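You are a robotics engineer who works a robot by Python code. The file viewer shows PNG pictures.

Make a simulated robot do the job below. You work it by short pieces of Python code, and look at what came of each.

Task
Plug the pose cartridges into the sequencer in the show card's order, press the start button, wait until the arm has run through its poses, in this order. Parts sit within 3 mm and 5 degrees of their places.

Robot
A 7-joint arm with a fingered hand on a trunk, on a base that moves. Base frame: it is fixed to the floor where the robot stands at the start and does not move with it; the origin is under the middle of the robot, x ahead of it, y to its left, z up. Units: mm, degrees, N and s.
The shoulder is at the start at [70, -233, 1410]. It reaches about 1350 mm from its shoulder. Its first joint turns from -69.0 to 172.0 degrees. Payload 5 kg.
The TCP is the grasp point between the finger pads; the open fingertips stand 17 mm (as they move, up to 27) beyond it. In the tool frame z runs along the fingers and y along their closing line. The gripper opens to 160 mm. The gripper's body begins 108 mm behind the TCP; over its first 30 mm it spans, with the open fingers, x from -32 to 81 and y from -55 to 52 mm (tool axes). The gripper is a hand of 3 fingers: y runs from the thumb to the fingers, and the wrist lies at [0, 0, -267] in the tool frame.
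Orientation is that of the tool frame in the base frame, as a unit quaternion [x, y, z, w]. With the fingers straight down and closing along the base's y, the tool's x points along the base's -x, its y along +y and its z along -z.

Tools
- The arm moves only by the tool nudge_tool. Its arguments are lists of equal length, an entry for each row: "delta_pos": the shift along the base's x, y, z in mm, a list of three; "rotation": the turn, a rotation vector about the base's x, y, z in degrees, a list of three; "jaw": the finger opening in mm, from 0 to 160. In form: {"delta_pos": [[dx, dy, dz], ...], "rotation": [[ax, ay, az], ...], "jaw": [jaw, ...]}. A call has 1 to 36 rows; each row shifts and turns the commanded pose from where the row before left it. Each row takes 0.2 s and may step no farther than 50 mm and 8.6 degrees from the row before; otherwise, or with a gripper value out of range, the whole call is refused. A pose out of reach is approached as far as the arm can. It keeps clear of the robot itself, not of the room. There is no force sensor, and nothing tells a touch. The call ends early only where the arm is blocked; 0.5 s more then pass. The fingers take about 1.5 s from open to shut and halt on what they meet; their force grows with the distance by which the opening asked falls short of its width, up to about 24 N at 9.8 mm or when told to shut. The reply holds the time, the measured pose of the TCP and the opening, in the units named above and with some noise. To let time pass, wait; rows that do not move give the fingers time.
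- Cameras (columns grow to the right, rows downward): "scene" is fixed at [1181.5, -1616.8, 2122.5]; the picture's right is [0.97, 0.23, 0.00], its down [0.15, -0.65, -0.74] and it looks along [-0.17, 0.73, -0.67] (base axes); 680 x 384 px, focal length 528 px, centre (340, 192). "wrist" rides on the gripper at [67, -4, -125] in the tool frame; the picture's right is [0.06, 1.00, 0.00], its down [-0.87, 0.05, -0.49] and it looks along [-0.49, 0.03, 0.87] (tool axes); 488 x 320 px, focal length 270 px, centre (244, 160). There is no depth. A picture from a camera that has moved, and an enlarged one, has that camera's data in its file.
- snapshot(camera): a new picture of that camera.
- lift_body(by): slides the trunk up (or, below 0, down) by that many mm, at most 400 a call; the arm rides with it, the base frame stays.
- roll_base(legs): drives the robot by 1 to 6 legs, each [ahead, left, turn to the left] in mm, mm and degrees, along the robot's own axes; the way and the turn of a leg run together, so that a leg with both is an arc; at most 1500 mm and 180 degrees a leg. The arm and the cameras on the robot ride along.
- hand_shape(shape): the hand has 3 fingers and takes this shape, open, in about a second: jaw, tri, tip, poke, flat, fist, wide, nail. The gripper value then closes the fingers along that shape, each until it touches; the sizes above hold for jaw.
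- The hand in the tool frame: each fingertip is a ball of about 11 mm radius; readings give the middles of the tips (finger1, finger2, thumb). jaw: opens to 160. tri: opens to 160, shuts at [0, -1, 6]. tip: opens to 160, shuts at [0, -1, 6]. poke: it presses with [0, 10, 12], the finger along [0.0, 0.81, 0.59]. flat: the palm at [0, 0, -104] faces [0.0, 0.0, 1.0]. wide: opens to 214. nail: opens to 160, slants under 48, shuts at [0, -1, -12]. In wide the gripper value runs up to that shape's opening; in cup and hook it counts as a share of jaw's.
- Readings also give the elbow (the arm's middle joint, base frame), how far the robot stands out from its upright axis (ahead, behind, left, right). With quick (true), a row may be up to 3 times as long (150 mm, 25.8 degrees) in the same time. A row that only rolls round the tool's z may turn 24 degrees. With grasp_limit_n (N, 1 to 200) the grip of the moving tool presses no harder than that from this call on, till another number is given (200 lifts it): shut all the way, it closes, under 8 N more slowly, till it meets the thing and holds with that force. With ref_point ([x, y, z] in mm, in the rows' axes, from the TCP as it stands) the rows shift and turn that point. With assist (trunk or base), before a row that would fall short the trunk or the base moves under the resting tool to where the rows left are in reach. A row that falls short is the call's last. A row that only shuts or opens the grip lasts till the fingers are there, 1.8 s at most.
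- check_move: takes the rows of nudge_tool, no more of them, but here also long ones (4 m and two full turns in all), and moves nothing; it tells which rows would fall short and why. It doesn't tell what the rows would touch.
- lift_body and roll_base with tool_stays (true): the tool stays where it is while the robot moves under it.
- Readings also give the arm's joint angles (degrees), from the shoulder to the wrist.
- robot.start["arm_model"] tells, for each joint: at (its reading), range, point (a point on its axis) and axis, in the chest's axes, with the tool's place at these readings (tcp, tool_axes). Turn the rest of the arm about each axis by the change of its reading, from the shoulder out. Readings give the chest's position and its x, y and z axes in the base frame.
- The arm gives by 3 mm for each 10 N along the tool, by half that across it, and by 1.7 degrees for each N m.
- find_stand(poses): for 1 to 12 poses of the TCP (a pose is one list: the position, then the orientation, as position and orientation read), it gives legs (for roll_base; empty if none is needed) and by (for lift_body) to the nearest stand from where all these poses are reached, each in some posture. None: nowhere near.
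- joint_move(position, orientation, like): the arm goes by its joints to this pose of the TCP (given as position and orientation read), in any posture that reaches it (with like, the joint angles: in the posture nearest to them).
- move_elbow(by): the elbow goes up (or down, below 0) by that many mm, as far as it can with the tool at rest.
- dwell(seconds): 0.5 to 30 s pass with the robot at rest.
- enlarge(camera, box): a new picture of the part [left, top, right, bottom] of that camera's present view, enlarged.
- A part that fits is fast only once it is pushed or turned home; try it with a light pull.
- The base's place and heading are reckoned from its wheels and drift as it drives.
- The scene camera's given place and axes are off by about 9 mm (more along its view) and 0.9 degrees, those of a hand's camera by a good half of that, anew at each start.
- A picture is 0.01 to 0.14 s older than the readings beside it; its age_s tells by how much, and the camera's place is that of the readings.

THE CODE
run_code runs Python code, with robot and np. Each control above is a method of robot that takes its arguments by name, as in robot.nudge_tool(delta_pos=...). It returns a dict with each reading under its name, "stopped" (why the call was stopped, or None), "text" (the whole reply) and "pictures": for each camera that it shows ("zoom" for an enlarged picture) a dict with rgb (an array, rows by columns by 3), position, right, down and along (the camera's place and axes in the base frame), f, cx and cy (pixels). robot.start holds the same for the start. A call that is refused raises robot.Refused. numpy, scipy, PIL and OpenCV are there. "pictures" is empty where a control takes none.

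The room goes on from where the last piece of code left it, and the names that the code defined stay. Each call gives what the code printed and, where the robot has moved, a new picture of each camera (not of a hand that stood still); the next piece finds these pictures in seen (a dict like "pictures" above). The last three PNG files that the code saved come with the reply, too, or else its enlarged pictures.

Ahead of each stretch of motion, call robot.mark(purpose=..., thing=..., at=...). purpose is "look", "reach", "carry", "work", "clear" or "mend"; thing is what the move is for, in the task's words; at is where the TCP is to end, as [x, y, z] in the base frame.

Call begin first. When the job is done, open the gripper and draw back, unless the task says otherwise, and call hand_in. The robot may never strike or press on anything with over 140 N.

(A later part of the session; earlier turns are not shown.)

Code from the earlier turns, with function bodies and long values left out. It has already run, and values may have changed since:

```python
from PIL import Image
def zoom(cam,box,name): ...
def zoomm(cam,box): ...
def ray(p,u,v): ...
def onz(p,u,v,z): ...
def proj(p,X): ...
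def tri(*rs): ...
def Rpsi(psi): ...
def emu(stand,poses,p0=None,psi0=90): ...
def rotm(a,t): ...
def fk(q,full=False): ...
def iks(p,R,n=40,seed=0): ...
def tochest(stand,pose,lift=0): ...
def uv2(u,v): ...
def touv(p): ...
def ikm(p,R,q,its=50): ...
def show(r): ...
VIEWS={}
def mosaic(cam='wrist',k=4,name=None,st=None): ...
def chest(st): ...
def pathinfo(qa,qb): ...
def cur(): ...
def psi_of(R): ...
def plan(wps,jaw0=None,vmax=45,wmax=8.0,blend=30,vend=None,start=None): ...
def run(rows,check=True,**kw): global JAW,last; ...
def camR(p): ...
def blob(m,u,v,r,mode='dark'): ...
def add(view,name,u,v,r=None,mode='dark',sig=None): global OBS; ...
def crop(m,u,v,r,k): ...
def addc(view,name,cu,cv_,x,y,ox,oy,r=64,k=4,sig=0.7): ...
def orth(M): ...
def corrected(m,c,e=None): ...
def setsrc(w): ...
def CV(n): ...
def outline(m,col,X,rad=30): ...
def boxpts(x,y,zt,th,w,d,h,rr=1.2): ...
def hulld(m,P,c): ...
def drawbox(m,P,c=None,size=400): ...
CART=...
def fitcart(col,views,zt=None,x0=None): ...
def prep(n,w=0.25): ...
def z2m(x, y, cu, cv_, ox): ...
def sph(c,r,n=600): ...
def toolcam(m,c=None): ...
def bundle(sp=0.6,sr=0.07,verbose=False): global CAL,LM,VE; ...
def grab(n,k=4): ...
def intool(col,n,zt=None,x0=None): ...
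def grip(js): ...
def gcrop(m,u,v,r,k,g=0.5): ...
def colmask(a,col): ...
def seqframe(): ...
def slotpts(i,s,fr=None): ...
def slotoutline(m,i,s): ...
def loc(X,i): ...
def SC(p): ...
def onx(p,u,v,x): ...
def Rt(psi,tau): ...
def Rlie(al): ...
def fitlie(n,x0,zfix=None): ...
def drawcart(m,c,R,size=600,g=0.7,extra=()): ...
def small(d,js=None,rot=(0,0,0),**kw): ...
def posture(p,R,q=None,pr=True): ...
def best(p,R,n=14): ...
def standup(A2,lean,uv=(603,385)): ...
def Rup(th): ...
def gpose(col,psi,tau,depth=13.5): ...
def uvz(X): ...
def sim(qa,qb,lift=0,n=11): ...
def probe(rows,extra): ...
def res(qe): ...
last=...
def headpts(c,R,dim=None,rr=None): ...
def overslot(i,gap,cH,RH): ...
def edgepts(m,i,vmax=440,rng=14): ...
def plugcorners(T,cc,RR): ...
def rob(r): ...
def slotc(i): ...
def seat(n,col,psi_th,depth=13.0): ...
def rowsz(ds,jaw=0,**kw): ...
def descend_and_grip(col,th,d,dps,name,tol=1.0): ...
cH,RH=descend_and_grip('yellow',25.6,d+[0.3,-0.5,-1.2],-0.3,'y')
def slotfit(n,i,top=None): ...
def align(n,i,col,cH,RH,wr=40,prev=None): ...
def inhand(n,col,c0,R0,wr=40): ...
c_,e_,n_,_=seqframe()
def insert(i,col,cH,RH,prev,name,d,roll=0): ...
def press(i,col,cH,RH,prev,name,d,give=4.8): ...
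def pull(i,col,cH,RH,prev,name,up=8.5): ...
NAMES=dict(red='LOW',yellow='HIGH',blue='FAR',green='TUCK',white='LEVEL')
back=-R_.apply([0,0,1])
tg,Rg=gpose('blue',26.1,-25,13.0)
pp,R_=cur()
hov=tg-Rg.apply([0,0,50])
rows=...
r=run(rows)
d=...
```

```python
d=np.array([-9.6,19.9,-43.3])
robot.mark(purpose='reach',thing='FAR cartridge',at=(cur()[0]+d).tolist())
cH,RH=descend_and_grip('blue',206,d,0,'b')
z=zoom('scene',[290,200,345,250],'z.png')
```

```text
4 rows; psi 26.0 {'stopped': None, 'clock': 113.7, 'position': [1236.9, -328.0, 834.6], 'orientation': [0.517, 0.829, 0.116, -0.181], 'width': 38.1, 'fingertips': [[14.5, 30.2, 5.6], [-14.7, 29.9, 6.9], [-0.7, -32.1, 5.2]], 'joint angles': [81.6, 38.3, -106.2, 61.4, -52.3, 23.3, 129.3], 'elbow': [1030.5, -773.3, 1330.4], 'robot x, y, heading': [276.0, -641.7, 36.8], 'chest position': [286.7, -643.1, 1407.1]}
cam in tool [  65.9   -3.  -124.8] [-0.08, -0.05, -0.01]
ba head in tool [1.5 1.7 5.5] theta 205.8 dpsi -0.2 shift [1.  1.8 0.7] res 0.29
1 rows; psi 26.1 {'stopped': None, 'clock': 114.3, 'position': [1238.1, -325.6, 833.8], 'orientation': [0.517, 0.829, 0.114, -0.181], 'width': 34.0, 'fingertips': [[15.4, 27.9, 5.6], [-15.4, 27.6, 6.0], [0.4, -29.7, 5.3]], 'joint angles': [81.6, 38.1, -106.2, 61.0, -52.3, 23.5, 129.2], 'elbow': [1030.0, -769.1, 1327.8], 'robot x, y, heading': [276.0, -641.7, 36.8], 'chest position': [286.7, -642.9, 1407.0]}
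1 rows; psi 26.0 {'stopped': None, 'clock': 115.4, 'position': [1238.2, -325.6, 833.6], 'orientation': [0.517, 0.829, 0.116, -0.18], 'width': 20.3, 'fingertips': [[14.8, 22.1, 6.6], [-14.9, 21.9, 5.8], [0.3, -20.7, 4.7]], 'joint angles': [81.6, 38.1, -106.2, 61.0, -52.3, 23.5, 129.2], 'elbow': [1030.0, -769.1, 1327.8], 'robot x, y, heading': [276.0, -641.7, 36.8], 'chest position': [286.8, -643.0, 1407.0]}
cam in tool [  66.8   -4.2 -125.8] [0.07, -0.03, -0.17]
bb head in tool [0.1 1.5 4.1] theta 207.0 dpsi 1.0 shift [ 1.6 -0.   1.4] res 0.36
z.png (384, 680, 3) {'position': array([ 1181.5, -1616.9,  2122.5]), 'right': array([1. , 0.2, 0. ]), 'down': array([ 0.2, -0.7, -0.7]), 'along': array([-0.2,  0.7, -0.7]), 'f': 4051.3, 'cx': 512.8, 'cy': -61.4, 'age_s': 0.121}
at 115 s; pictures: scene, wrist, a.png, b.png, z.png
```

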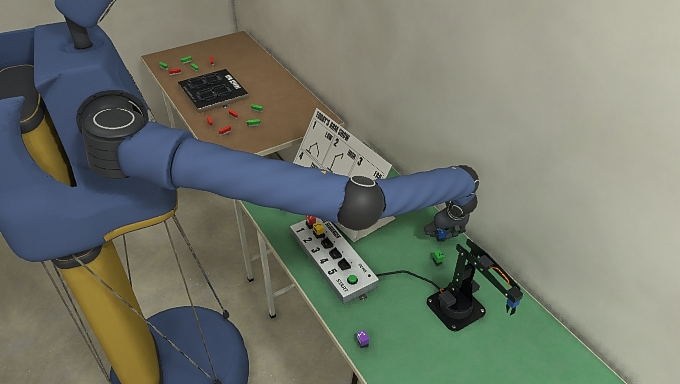

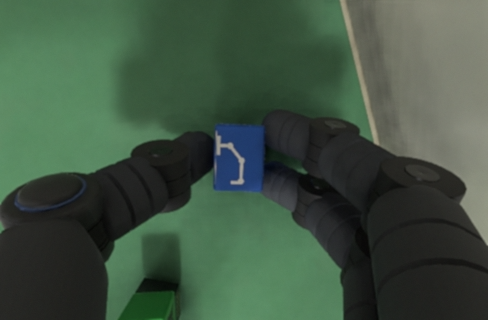

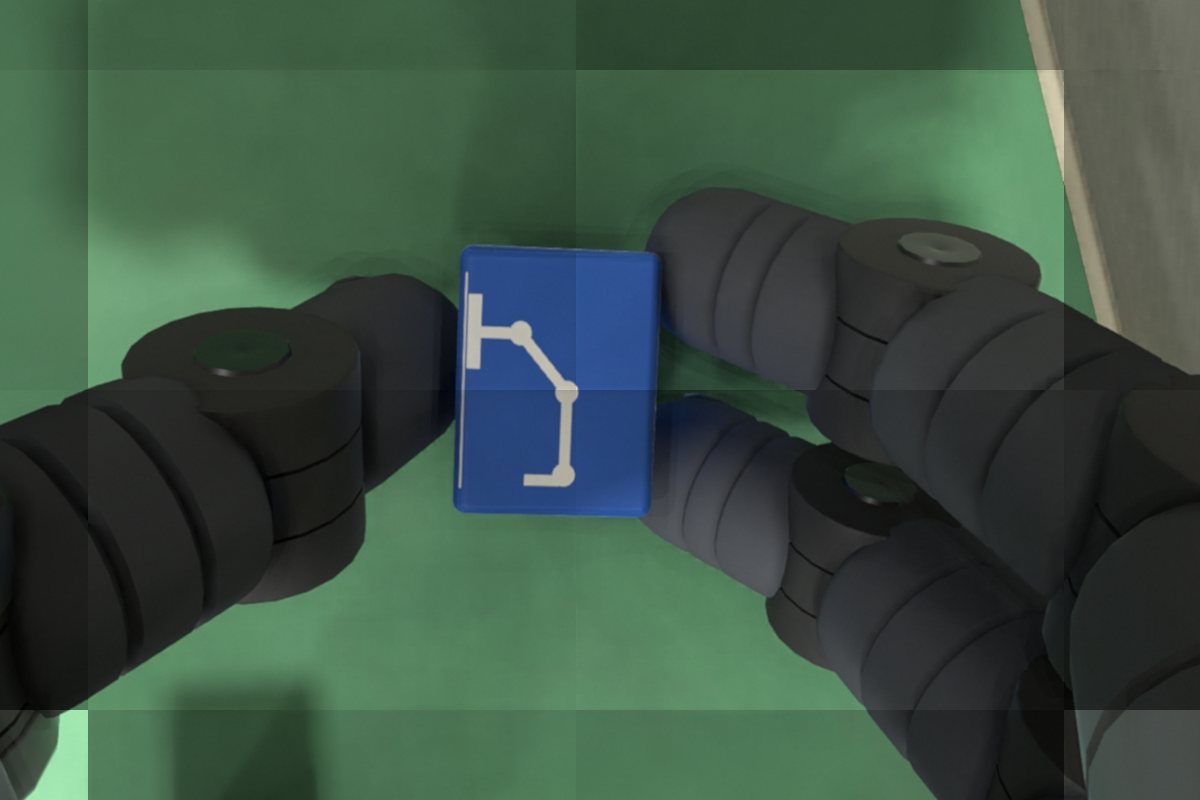

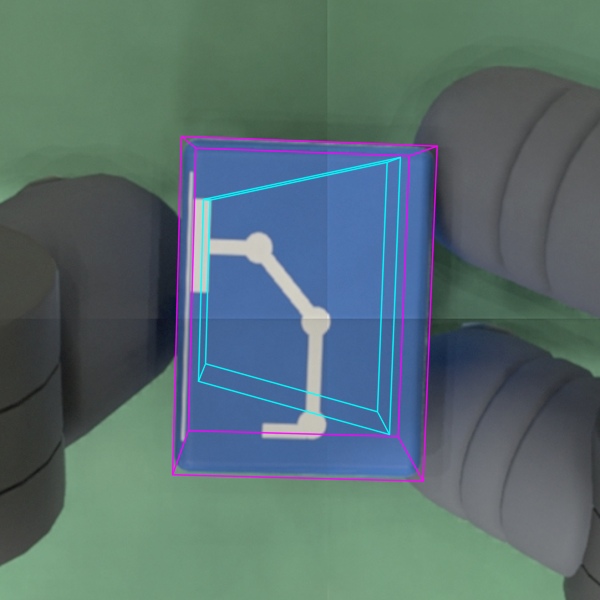

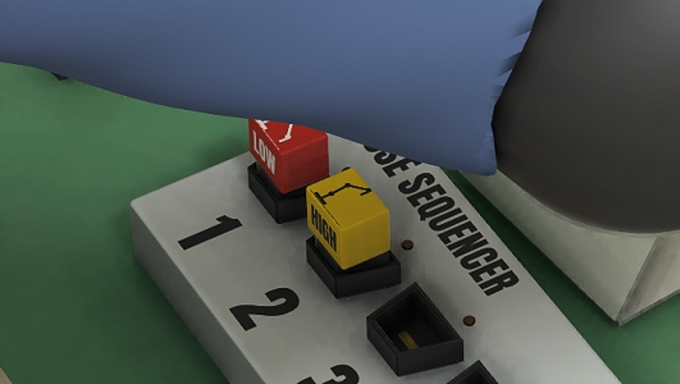

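```python
th,Rh=overslot(3,9,cH,RH);th=th+0.8*n_;pp,RR=cur();print(th,psi_of(Rh))
robot.mark(purpose='carry',thing='FAR cartridge to slot 3',at=(th-[0,0,21]).tolist())
rows=plan([(pp+[0,0,18],RR,0,16),(np.r_[uv2(570,470),900],Rt(28,-25),0,35),(np.r_[uv2(545,200),925],Rt(40,-25),0),(th+[0,0,25],Rh,0),(th,Rh,0,16)],blend=24)
print(len(rows['jaw']),probe(rows,[([0,0,-25],[0,0,0])]))
r=run(rows)
if r:
    m=grab('v31');d,rv,cc,RR=align('v31',3,'blue',cH,RH,prev='yellow')
    Image.fromarray(np.hstack([VIEWS[n]['rgb'][470:790,800:1100] for n in('bb','v31')])).resize((1200,640),Image.BICUBIC).save('a.png')
```

```text
[ 881.2 -477.5  891.5] 44.137042918416526
15 every row is in reach fingertips at the last pose, as now bent (base frame): [[887.0, -450.0, 870.0], [906.0, -470.0, 857.0], [866
15 rows; psi 43.9 {'stopped': None, 'clock': 118.9, 'position': [882.5, -477.4, 894.9], 'orientation': [0.382, 0.899, 0.087, -0.196], 'width': 19.5, 'fingertips': [[15.4, 21.2, 7.6], [-14.3, 20.8, 6.5], [0.3, -20.7, 4.7]], 'joint angles': [83.8, 61.0, -107.2, 119.9, -52.8, 2.1, 137.9], 'elbow': [997.4, -988.7, 1364.8], 'robot x, y, heading': [275.9, -641.8, 36.8], 'chest position': [285.2, -645.1, 1410.2]}
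cam in tool [  67.1   -3.6 -123.7] [0.02, -0.17, -0.07]
camera shift [-1.  -0.2 -1.4] led {2: array([1. , 0.8]), 4: array([-0.1,  3.3]), 5: array([0.2, 8.1])}
v31 head in tool [-0.   1.4  4.5] yaw in hand 0.2 res 0.56
to slot: along row 0.21, back -0.81, rim below plug 10.05 turn [ 0.01 -0.08  0.04]
  previous cartridge against its seat: along -0.10 back 0.26 up -0.45 turn 0.2
at 119 s; pictures: scene, wrist, b.png, a.png
```

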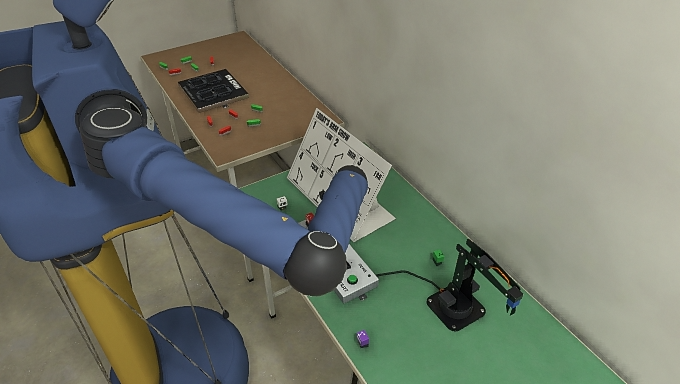

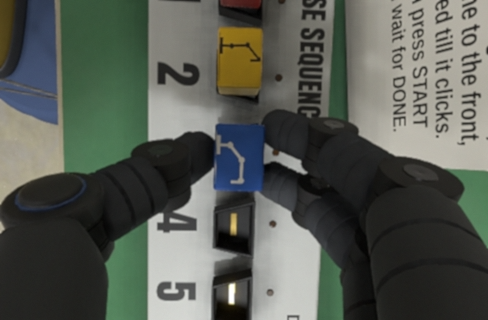

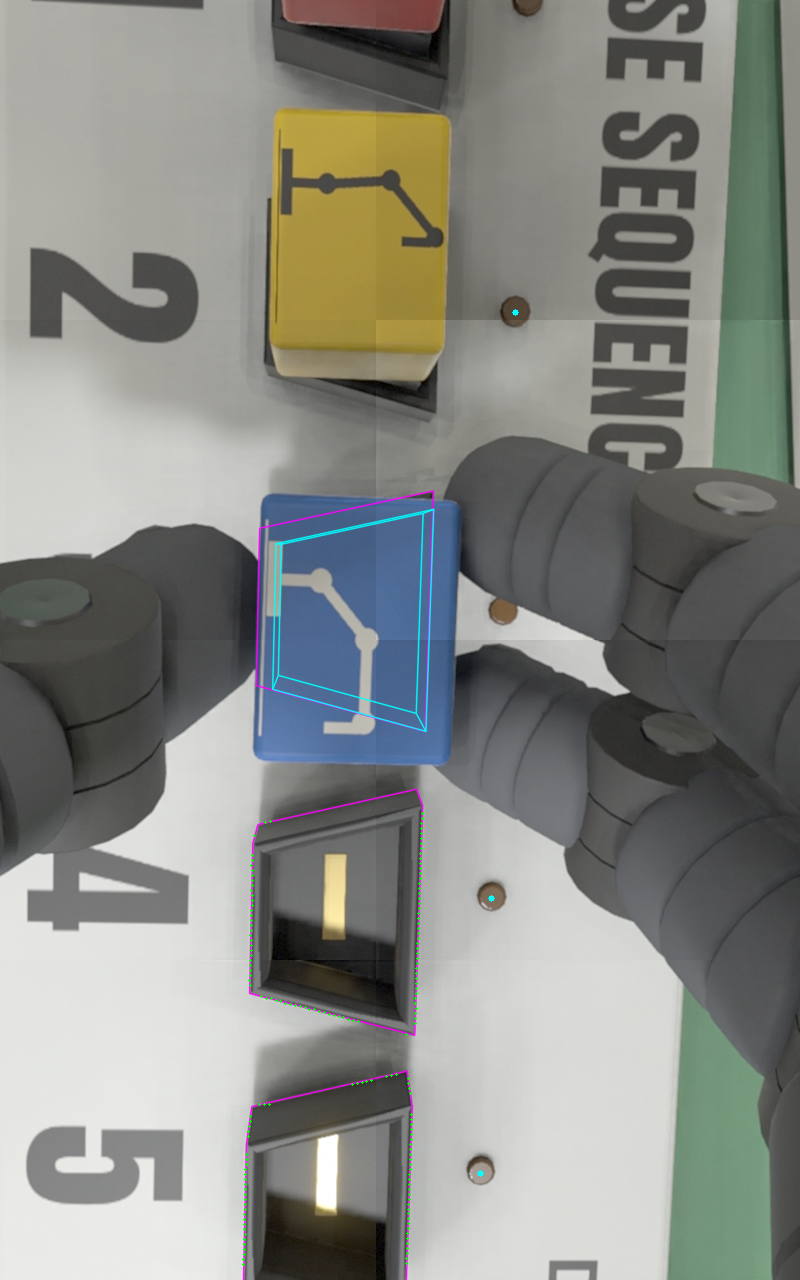

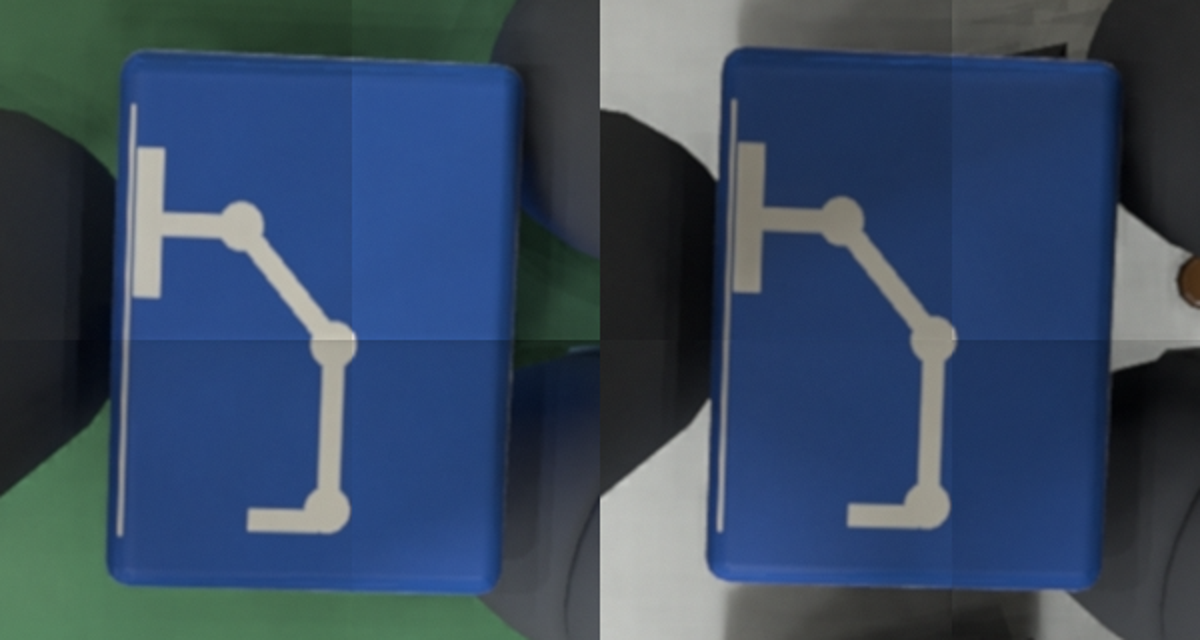

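```python
pp,R_=cur()
robot.mark(purpose='carry',thing='FAR cartridge into slot 3',at=(pp+d-[0,0,6.5]).tolist())
d=insert(3,'blue',cH,RH,'yellow','b',d,roll=0.4)
if d[2]>3.8 and np.linalg.norm(d[:2])<1.8:
    d=press(3,'blue',cH,RH,'yellow','b',d,give=5.2)
```

```text
5 rows; psi 43.8 {'stopped': None, 'clock': 120.1, 'position': [881.9, -478.3, 877.0], 'orientation': [0.383, 0.899, 0.087, -0.196], 'width': 20.1, 'fingertips': [[15.1, 21.1, 5.7], [-14.3, 20.8, 6.5], [0.3, -20.7, 4.7]], 'joint angles': [82.3, 60.7, -107.4, 119.0, -51.7, 1.3, 136.9], 'elbow': [995.6, -984.6, 1355.4], 'robot x, y, heading': [276.0, -641.7, 36.8], 'chest position': [285.3, -645.1, 1410.2]}
cam in tool [  68.1   -4.2 -124.8] [0.06, -0.04, -0.17]
camera shift [-0.3  0.7  0.6] led {2: array([0.9, 0.2]), 4: array([0.1, 4.1]), 5: array([0.1, 9.2])}
bd head in tool [0.1 1.3 4. ] yaw in hand -0.1 res 0.4
to slot: along row 0.26, back -0.59, rim below plug -4.58 turn [-0.03 -0.05  0.41]
  previous cartridge against its seat: along -0.22 back 0.29 up -0.69 turn 0.2
5 rows; psi 44.0 {'stopped': None, 'clock': 121.3, 'position': [881.6, -477.1, 870.2], 'orientation': [0.381, 0.899, 0.088, -0.197], 'width': 19.9, 'fingertips': [[14.2, 20.1, 5.7], [-14.3, 20.8, 6.5], [0.0, -19.8, 5.5]], 'joint angles': [81.4, 60.5, -107.4, 118.3, -51.1, 1.1, 136.1], 'elbow': [996.4, -983.8, 1351.4], 'robot x, y, heading': [275.9, -641.7, 36.8], 'chest position': [283.1, -644.7, 1410.4]}
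cam in tool [  66.3   -4.4 -124.9] [0.11, 0.03, -0.09]
camera shift [-0.4 -0.1 -1.2] led {2: array([1.1, 0.5]), 4: array([0. , 4.1])}
be head in tool [0.3 1.1 2.9] yaw in hand 0.0 res 0.36
to slot: along row -0.08, back -0.33, rim below plug -12.44 turn [-0.27 -0.09  0.15]
  previous cartridge against its seat: along -0.16 back 0.21 up -0.40 turn 0.2
at 121 s; pictures: scene, wrist, b.png
```

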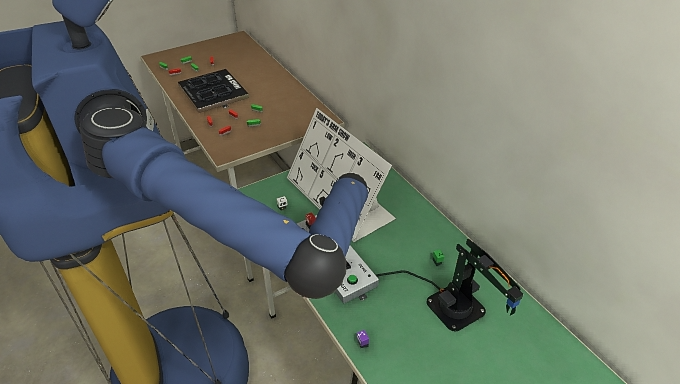

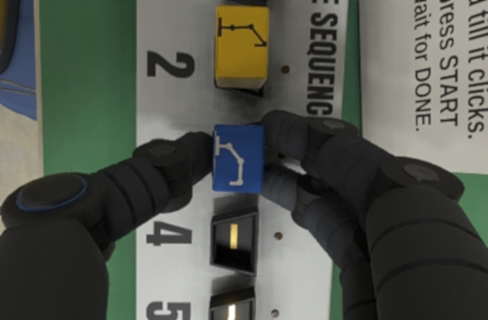

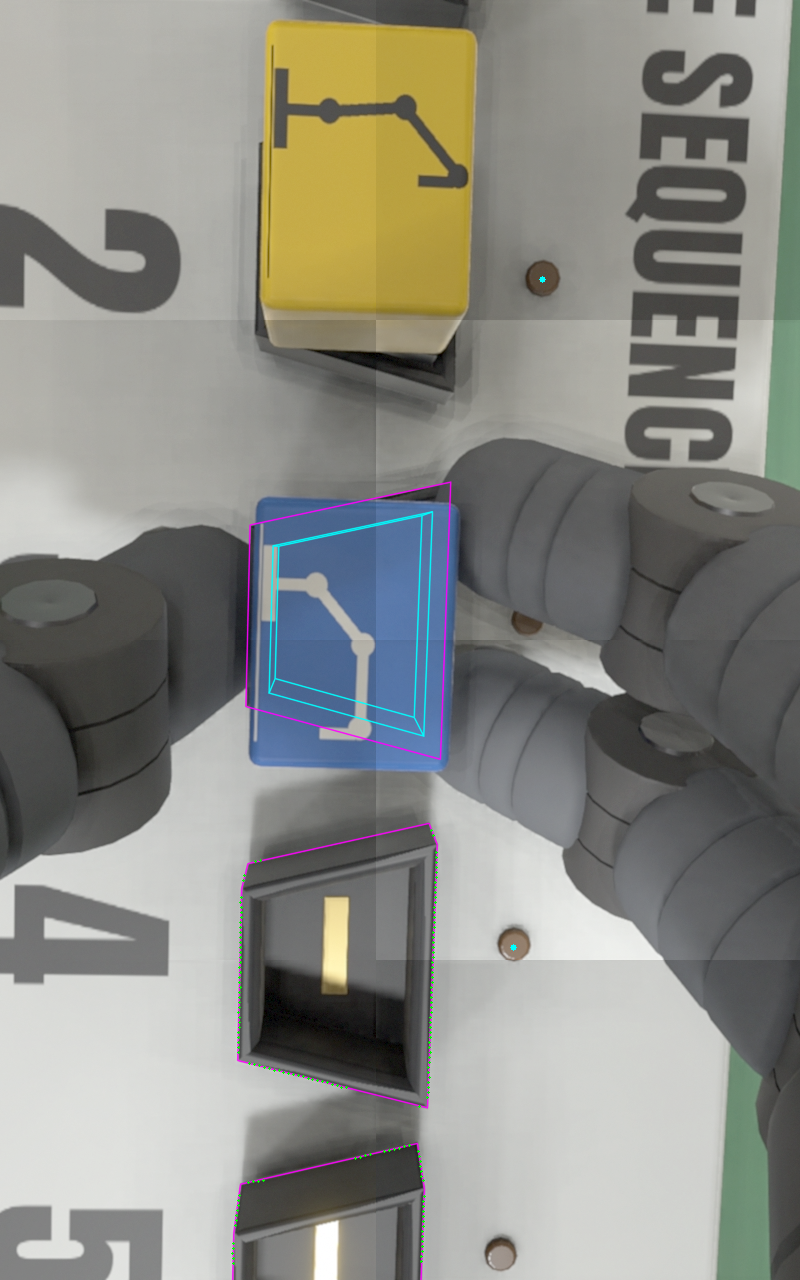

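```python
d=pull(3,'blue',cH,RH,'yellow','b',up=8.0)
if d[2]>11.5:
    pp,R_=cur();back=-R_.apply([0,0,1])
    robot.mark(purpose='clear',thing='FAR cartridge',at=(pp+back*40).tolist())
    r=small([0,0,0],[42])
    x,_=fitcart('green',['v18'],x0=np.r_[1243.6,-432,842,30.6]);CART['green']=np.r_[x[:2],842.0,x[3]]
    tg,Rg=gpose('green',x[3],25,13.0);pp,R_=cur();hov=tg-Rg.apply([0,0,50])
    rows=plan([(pp+back*35+[0,0,15],R_,44,30),(np.r_[uv2(560,200),945],Rt(42,-15),46),(np.r_[uv2(625,370),935],Rt(34,12),46),(hov+[0,0,20],Rg,46),(hov,Rg,46,22)],blend=24)
    print(len(rows['jaw']),probe(rows,[((tg-hov).tolist(),[0,0,0])]))
    robot.mark(purpose='reach',thing='TUCK cartridge',at=tg.tolist())
    r=run(rows)
    if r:
        m=grab('v32');cc,RR,d,dps,im=seat('v32','green',30.6);Image.fromarray(im).save('a.png');print(tg-cur()[0])
```

```text
4 rows; psi 43.8 {'stopped': None, 'clock': 122.6, 'position': [881.4, -477.6, 873.0], 'orientation': [0.383, 0.899, 0.087, -0.195], 'width': 17.9, 'fingertips': [[15.0, 21.5, 5.7], [-15.3, 21.3, 6.8], [0.4, -20.7, 4.8]], 'joint angles': [82.8, 60.5, -108.5, 118.8, -51.0, 1.3, 136.8], 'elbow': [996.9, -982.2, 1356.4], 'robot x, y, heading': [276.0, -641.7, 36.8], 'chest position': [286.3, -645.2, 1408.3]}
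cam in tool [  65.4   -5.  -124.2] [0.04, 0.08, -0.14]
camera shift [ 0.   0.6 -1.9] led {2: array([0.6, 0.4]), 4: array([-0.2,  4. ]), 5: array([-0.1,  9.1])}
bf head in tool [-0.   0.7  4.3] yaw in hand 0.1 res 0.37
to slot: along row -0.31, back -0.13, rim below plug -12.35 turn [-0.03  0.09  0.2 ]
  previous cartridge against its seat: along -0.30 back 0.25 up -0.61 turn 0.2
1 rows; psi 43.8 {'stopped': None, 'clock': 123.8, 'position': [881.4, -478.9, 873.3], 'orientation': [0.383, 0.899, 0.086, -0.196], 'width': 42.0, 'fingertips': [[15.2, 30.9, 5.9], [-16.1, 30.9, 7.8], [-0.3, -33.1, 5.2]], 'joint angles': [82.8, 60.5, -108.5, 118.8, -51.1, 1.4, 136.8], 'elbow': [997.9, -983.6, 1358.8], 'robot x, y, heading': [276.0, -641.7, 36.8], 'chest position': [286.2, -645.4, 1408.5]}
green ['v18'] [1246.  -430.6  840.6   31. ] rms 0.23
13 every row is in reach fingertips at the last pose, as now bent (base frame): [[1266.0, -402.0, 822.0], [1280.0, -425.0, 833.0], [1
13 rows; psi 31.0 {'stopped': None, 'clock': 126.8, 'position': [1234.4, -408.8, 880.0], 'orientation': [0.48, 0.85, -0.108, 0.187], 'width': 45.5, 'fingertips': [[14.7, 32.4, 6.2], [-14.9, 32.9, 6.7], [0.3, -35.5, 4.7]], 'joint angles': [91.5, 24.1, -122.6, 65.5, -80.0, -2.5, 138.5], 'elbow': [1013.2, -631.8, 1403.1], 'robot x, y, heading': [275.9, -641.7, 36.8], 'chest position': [286.0, -642.4, 1411.9]}
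cam in tool [  66.3   -3.  -123.5] [0.09, -0.19, 0.05]
v32 head in tool [ 0.  -3.8 54.5] theta 30.9 dpsi -0.1 shift [  7.1 -19.5 -44.4] res 0.35
[ 10.3 -19.7 -45.6]
at 127 s; pictures: scene, wrist, b.png, a.png
```

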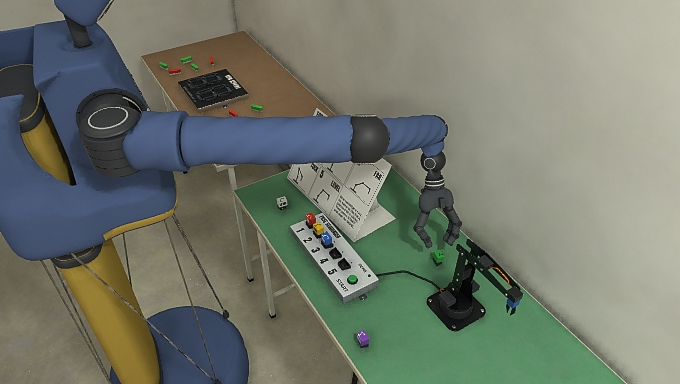

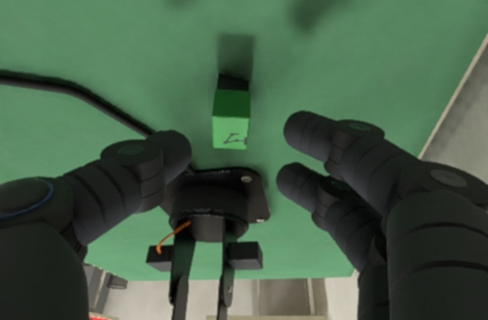

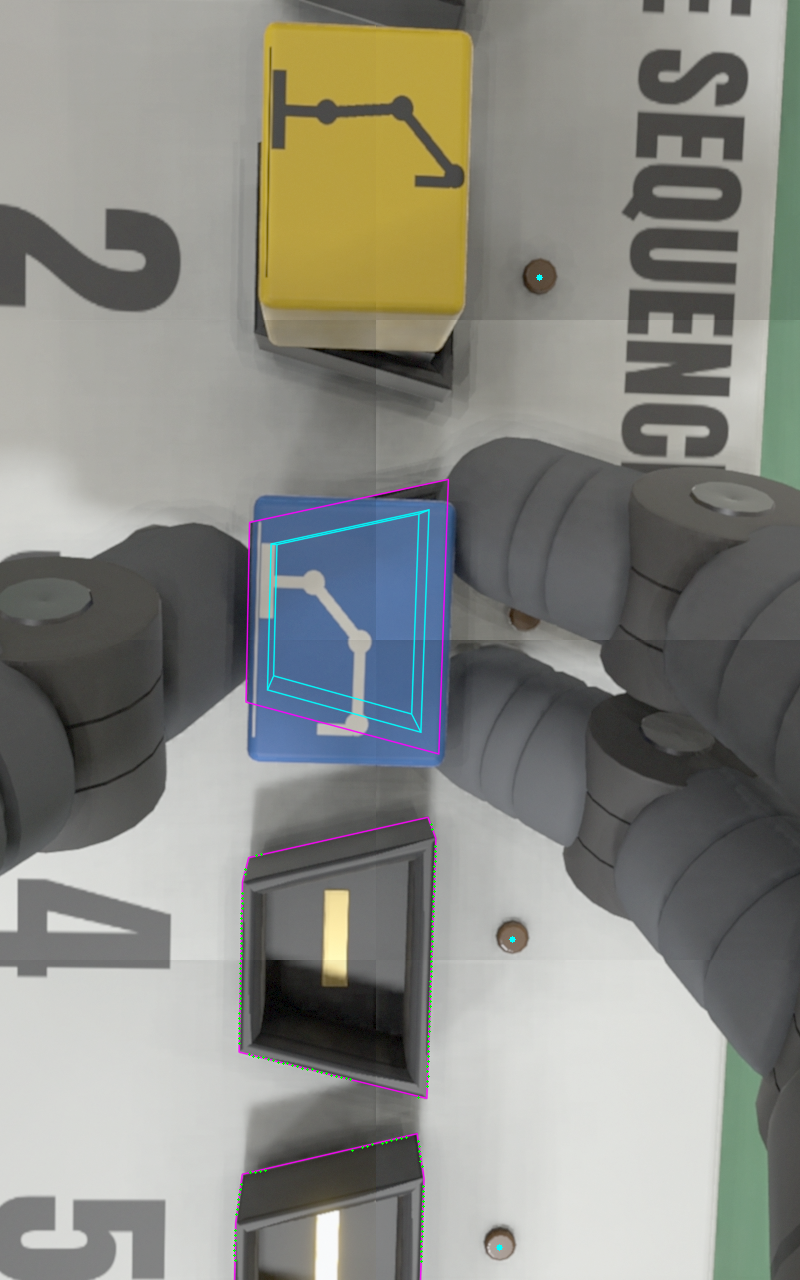

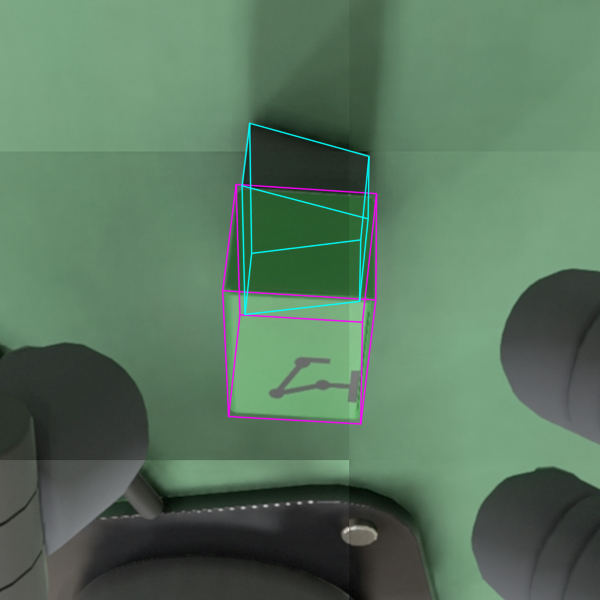

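```python
d=np.array([7.4,-19.8,-44.8]);pp,R_=cur()
robot.mark(purpose='reach',thing='TUCK cartridge',at=(pp+d).tolist())
r=run(plan([(pp+d,R_,40,16)],blend=20))
m=grab('ga');cc,RR,d,dps,im=seat('ga','green',30.8);Image.fromarray(im).save('a.png')
k=colmask(m['rgb'][300:850,700:1250],'green');Image.fromarray(np.hstack([m['rgb'][300:850,700:1250],np.repeat(k[...,None],3,2).astype(np.uint8)*255])).save('b.png')
```

```text
5 rows; psi 30.9 {'stopped': None, 'clock': 127.9, 'position': [1240.8, -429.3, 832.9], 'orientation': [0.481, 0.849, -0.109, 0.187], 'width': 40.9, 'fingertips': [[15.1, 31.4, 5.7], [-15.2, 30.2, 6.5], [0.1, -31.0, 3.5]], 'joint angles': [88.3, 25.0, -122.9, 64.0, -77.3, -4.3, 137.5], 'elbow': [1013.2, -640.3, 1378.6], 'robot x, y, heading': [276.0, -641.7, 36.8], 'chest position': [286.3, -642.5, 1411.9]}
cam in tool [  64.9   -4.8 -124.2] [0.15, 0.04, -0.05]
ga head in tool [-0.4  1.3  4. ] theta 30.8 dpsi -0.1 shift [0.9 1.1 1.5] res 0.42
at 128 s; pictures: scene, wrist, a.png, b.png
```

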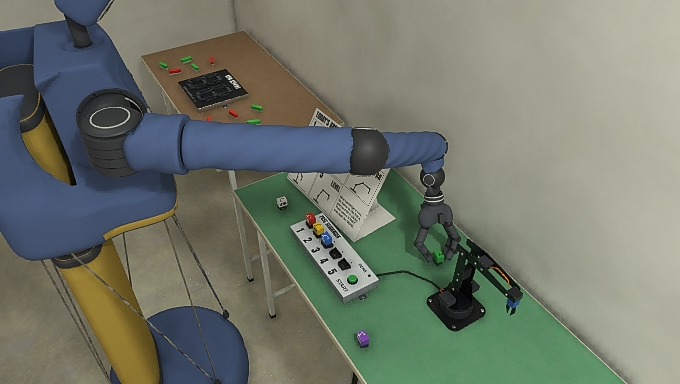

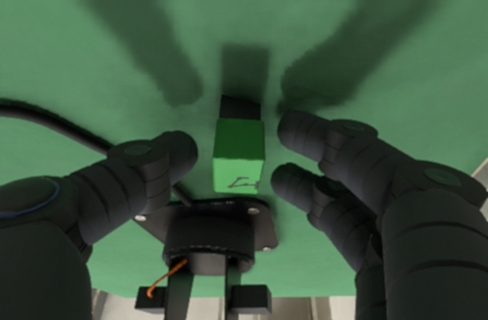

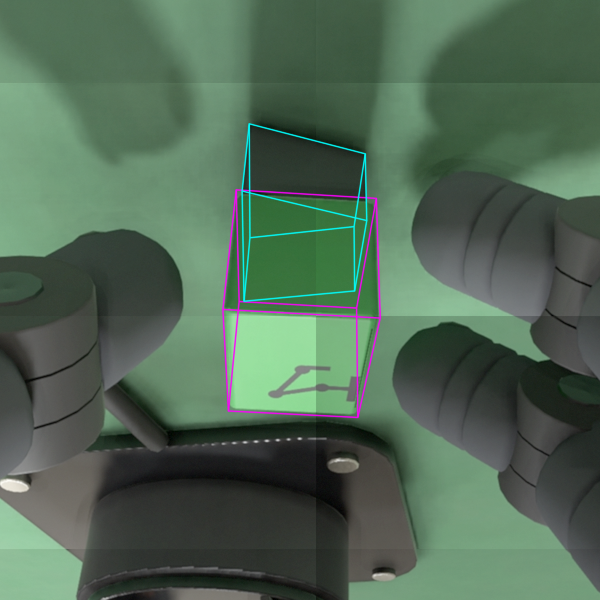

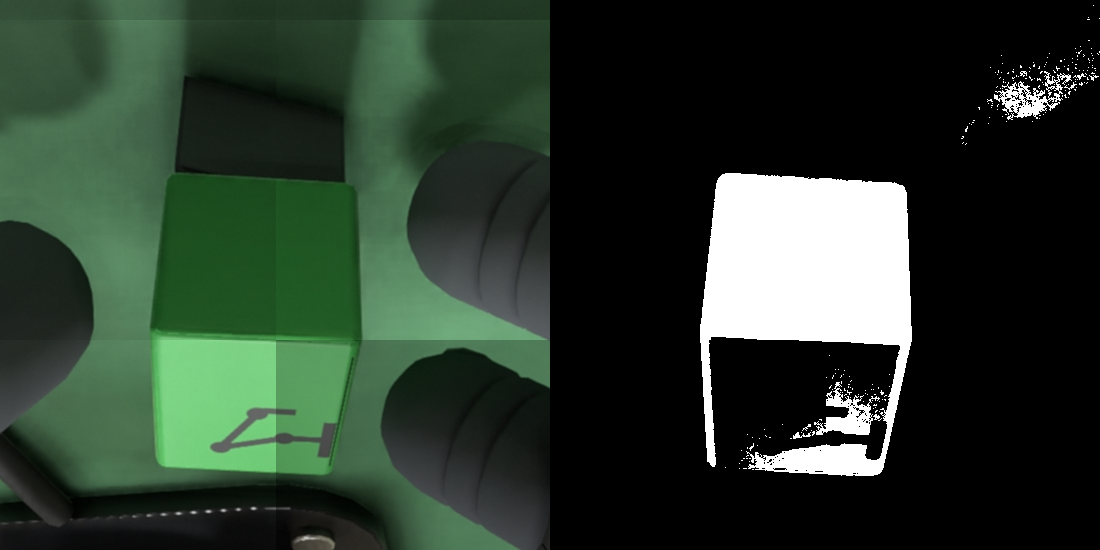

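```python
small([0,0,0],[0],grasp_limit_n=6)
m=grab('gb');cH,RH,d,dps,im=seat('gb','green',30.8);Image.fromarray(im).save('a.png')
if 18<last['width']<24 and np.linalg.norm(d)<3:
    th,Rh=overslot(4,9,cH,RH);pp,RR=cur();print(th,psi_of(Rh))
    robot.mark(purpose='carry',thing='TUCK cartridge to slot 4',at=(th-[0,0,21]).tolist())
    rows=plan([(pp+[0,0,18],RR,0,16),(np.r_[uv2(645,415),895],Rt(42,20),0,35),(np.r_[uv2(620,300),925],Rt(105,10),0),(np.r_[uv2(560,185),930],Rt(185,18),0),(th+[0,0,25],Rh,0),(th,Rh,0,16)],blend=24)
    print(len(rows['jaw']),probe(rows,[([0,0,-25],[0,0,0])]))
    r=run(rows)
    if r:
        m=grab('v33');d,rv,cc,RR=align('v33',4,'green',cH,RH,prev=None)
```

```text
1 rows; psi 30.9 {'stopped': None, 'clock': 129.5, 'position': [1240.8, -429.2, 833.0], 'orientation': [0.481, 0.85, -0.108, 0.186], 'width': 23.1, 'fingertips': [[15.6, 19.8, 6.1], [-15.2, 19.7, 6.0], [-0.7, -22.3, 3.8]], 'joint angles': [88.3, 25.0, -122.8, 64.0, -77.2, -4.4, 137.5], 'elbow': [1013.2, -640.3, 1378.6], 'robot x, y, heading': [276.0, -641.7, 36.8], 'chest position': [286.2, -642.4, 1411.9]}
cam in tool [  65.4   -4.8 -123.9] [0.01, 0.0, -0.03]
gb head in tool [-1.  -0.6  3.4] theta 30.9 dpsi 0.0 shift [-0.6 -0.1  2.3] res 0.54
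[ 919.2 -515.2  890.5] 225.1439740133932
29 every row is in reach fingertips at the last pose, as now bent (base frame): [[913.0, -537.0, 855.0], [894.0, -518.0, 867.0], [935
29 rows; psi 225.4 {'stopped': None, 'clock': 135.9, 'position': [919.7, -516.3, 891.6], 'orientation': [0.903, -0.37, -0.201, -0.085], 'width': 22.8, 'fingertips': [[15.6, 19.8, 6.1], [-15.2, 19.7, 6.0], [-0.7, -22.3, 3.8]], 'joint angles': [95.7, 62.5, -122.7, 117.3, -46.9, 8.3, -47.3], 'elbow': [992.4, -1004.1, 1415.8], 'robot x, y, heading': [276.0, -641.7, 36.8], 'chest position': [285.0, -645.6, 1407.2]}
cam in tool [  66.7   -4.3 -124.5] [0.05, 0.13, -0.07]
camera shift [-0.4  0.7 -0.9] led {4: array([-0. ,  0.7])}
v33 head in tool [-1.6 -0.5  4.8] yaw in hand -0.0 res 0.4
to slot: along row 1.24, back 0.22, rim below plug 8.09 turn [-0.25 -0.26 -0.33]
at 136 s; pictures: scene, wrist, a.png, b.png
```

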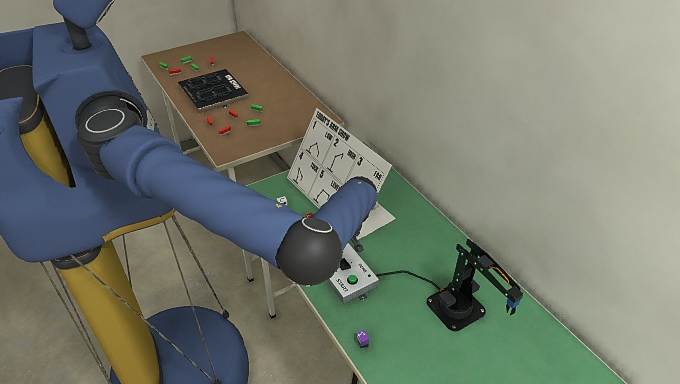

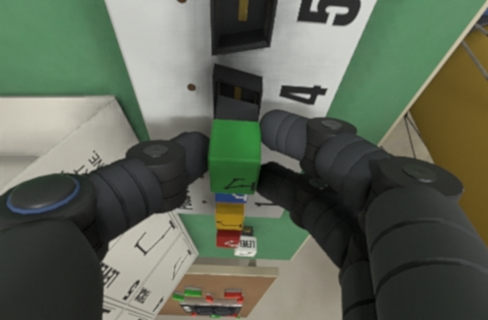

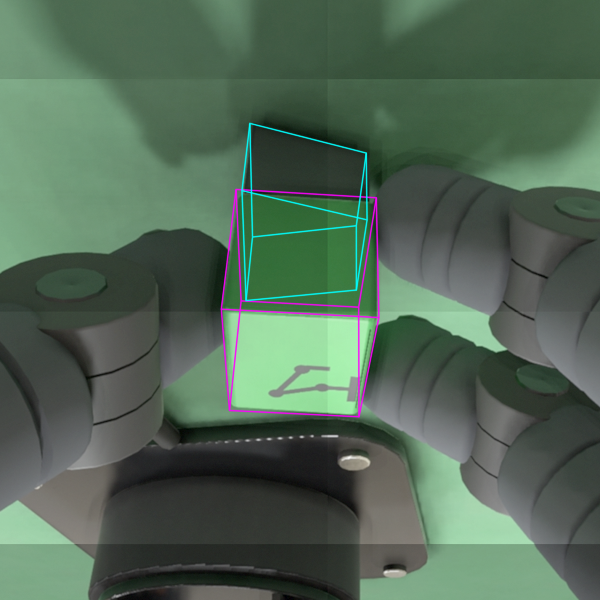

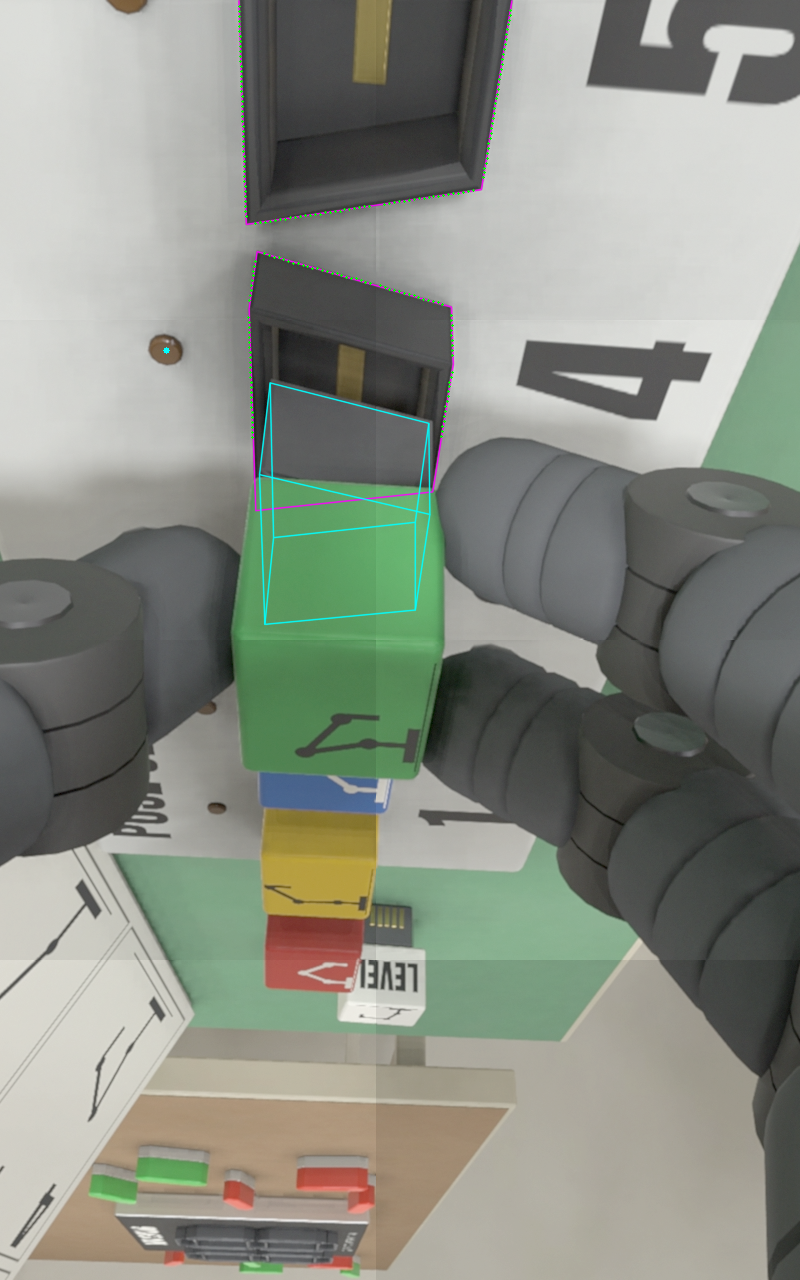

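```python
pp,R_=cur();d=0.75*e_+0.2*n_+[0,0,-8.5]
robot.mark(purpose='carry',thing='TUCK cartridge into slot 4',at=(pp+d-[0,0,6.5]).tolist())
d=insert(4,'green',cH,RH,None,'g',d)
if d[2]>3.8 and np.linalg.norm(d[:2])<1.8:
    d=press(4,'green',cH,RH,None,'g',d*[0.6,0.6,1],give=5.0)
```

```text
5 rows; psi 225.4 {'stopped': None, 'clock': 137.2, 'position': [920.1, -516.1, 878.0], 'orientation': [0.903, -0.37, -0.201, -0.085], 'width': 22.8, 'fingertips': [[15.6, 19.8, 6.1], [-15.2, 19.7, 6.0], [-0.7, -22.3, 3.8]], 'joint angles': [94.4, 62.1, -122.8, 116.4, -46.0, 7.8, -48.0], 'elbow': [993.4, -999.6, 1407.9], 'robot x, y, heading': [276.0, -641.7, 36.8], 'chest position': [284.7, -645.8, 1407.3]}
cam in tool [  66.2   -3.9 -124. ] [-0.02, 0.21, -0.1]
camera shift [-0.1  0.6  0.1] led {4: array([-0.1,  0.8]), 5: array([-0.2, -0.5])}
gd head in tool [-1.6 -0.3  4.1] yaw in hand -0.1 res 0.37
to slot: along row 0.95, back 0.08, rim below plug -3.95 turn [-0.27 -0.29 -0.26]
5 rows; psi 225.6 {'stopped': None, 'clock': 138.6, 'position': [920.6, -515.6, 869.4], 'orientation': [0.904, -0.368, -0.202, -0.085], 'width': 22.3, 'fingertips': [[15.6, 19.8, 6.1], [-15.2, 19.7, 6.0], [0.1, -21.0, 3.8]], 'joint angles': [93.3, 61.8, -122.7, 115.7, -45.3, 7.6, -48.7], 'elbow': [994.9, -997.1, 1404.4], 'robot x, y, heading': [275.9, -641.7, 36.8], 'chest position': [284.6, -645.6, 1407.6]}
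cam in tool [  66.4   -1.9 -123.4] [0.05, -0.09, -0.0]
camera shift [ 0.2  0.8 -0.9] led {4: array([-0.1,  0.7]), 5: array([-0.4, -0.7])}
ge head in tool [-2.   0.6  3. ] yaw in hand -0.1 res 0.4
to slot: along row 0.77, back 0.56, rim below plug -12.77 turn [-0.36 -0.29 -0.3 ]
at 139 s; pictures: scene, wrist, b.png
```

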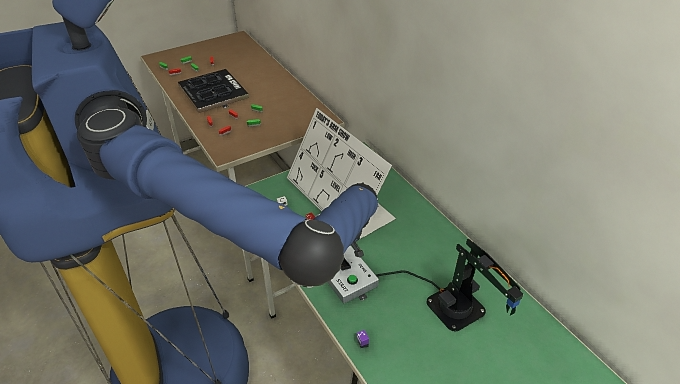

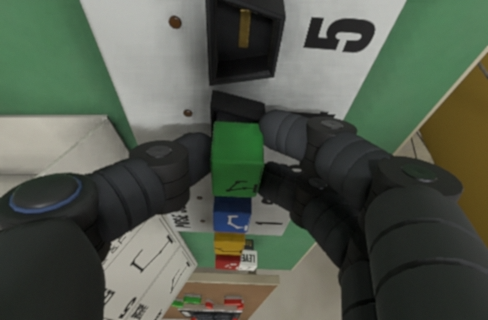

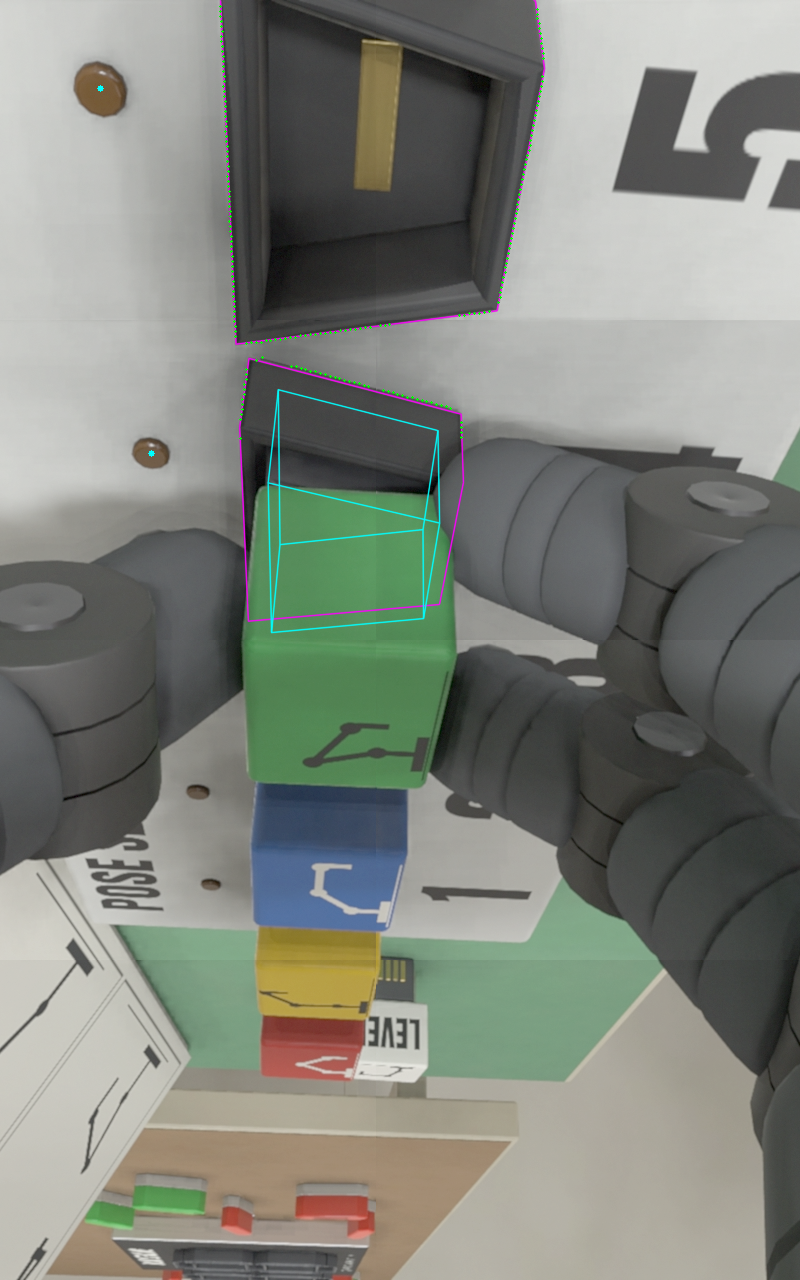

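```python
d=pull(4,'green',cH,RH,None,'g',up=7.8)
if d[2]>11.6:
    pp,R_=cur();back=-R_.apply([0,0,1])
    robot.mark(purpose='clear',thing='TUCK cartridge',at=(pp+back*40).tolist())
    r=small([0,0,0],[42])
    x,_=fitcart('white',['v2','v3'],x0=np.r_[669,-307,842,308.3]);CART['white']=np.r_[x[:2],842.0,x[3]]
    tg,Rg=gpose('white',x[3],22,13.0);pp,R_=cur();hov=tg-Rg.apply([0,0,50])
    rows=plan([(pp+back*35+[0,0,22],R_,44,30),(np.r_[uv2(400,140),945],Rt(250,23),46),(np.r_[uv2(200,135),930],Rt(298,22),46),(hov,Rg,46,28)],blend=24)
    print(len(rows['jaw']),probe(rows,[((tg-hov).tolist(),[0,0,0])]))
    robot.mark(purpose='reach',thing='LEVEL cartridge',at=tg.tolist())
    r=run(rows)
    if r:
        m=grab('v34');cc,RR,d,dps,im=seat('v34','white',308.3);Image.fromarray(im).save('a.png');print(tg-cur()[0])
```

```text
4 rows; psi 225.5 {'stopped': None, 'clock': 139.7, 'position': [919.4, -515.6, 871.2], 'orientation': [0.903, -0.369, -0.201, -0.085], 'width': 21.2, 'fingertips': [[15.6, 19.8, 6.1], [-15.2, 19.7, 6.0], [-0.1, -22.1, 4.3]], 'joint angles': [93.5, 62.0, -122.5, 116.2, -45.6, 7.3, -48.3], 'elbow': [997.6, -1000.2, 1402.9], 'robot x, y, heading': [276.0, -641.7, 36.8], 'chest position': [285.3, -645.5, 1406.7]}
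cam in tool [  66.8   -2.6 -123.7] [0.07, -0.04, 0.12]
camera shift [ 0.7  0.3 -1.2] led {4: array([0.1, 0.8]), 5: array([-0.5, -0.5])}
gf head in tool [-1.7 -0.2  4.6] yaw in hand -0.1 res 0.33
to slot: along row 0.96, back 0.37, rim below plug -12.83 turn [-0.25 -0.25 -0.14]
1 rows; psi 225.5 {'stopped': None, 'clock': 141.0, 'position': [919.3, -515.9, 871.6], 'orientation': [0.903, -0.369, -0.201, -0.084], 'width': 42.1, 'fingertips': [[14.4, 30.8, 6.2], [-14.3, 32.4, 6.0], [0.6, -32.5, 4.4]], 'joint angles': [93.6, 62.1, -122.5, 116.2, -45.7, 7.4, -48.4], 'elbow': [993.1, -998.2, 1408.0], 'robot x, y, heading': [275.9, -641.7, 36.8], 'chest position': [285.0, -645.8, 1406.8]}
white ['v2', 'v3'] [ 668.9 -305.6  842.7  308.5] rms 0.29
15 every row is in reach fingertips at the last pose, as now bent (base frame): [[700.0, -321.0, 823.0], [679.0, -339.0, 834.0], [650
15 rows; psi 308.4 {'stopped': None, 'clock': 144.8, 'position': [686.5, -293.1, 882.9], 'orientation': [0.927, 0.323, -0.179, 0.063], 'width': 45.7, 'fingertips': [[15.2, 33.2, 6.1], [-15.1, 32.7, 5.6], [-0.2, -35.0, 4.4]], 'joint angles': [95.6, 12.6, -121.5, 107.1, -59.4, 18.3, -89.4], 'elbow': [973.8, -531.4, 1443.8], 'robot x, y, heading': [275.9, -641.7, 36.8], 'chest position': [283.9, -640.4, 1409.6]}
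cam in tool [  66.4   -5.6 -122.3] [0.09, -0.13, -0.07]
v34 head in tool [-1.   0.  55.4] theta 309.0 dpsi 0.5 shift [-15.1 -12.1 -45.9] res 0.3
[-15.8 -11.1 -48.3]
at 145 s; pictures: scene, wrist, b.png, a.png
```

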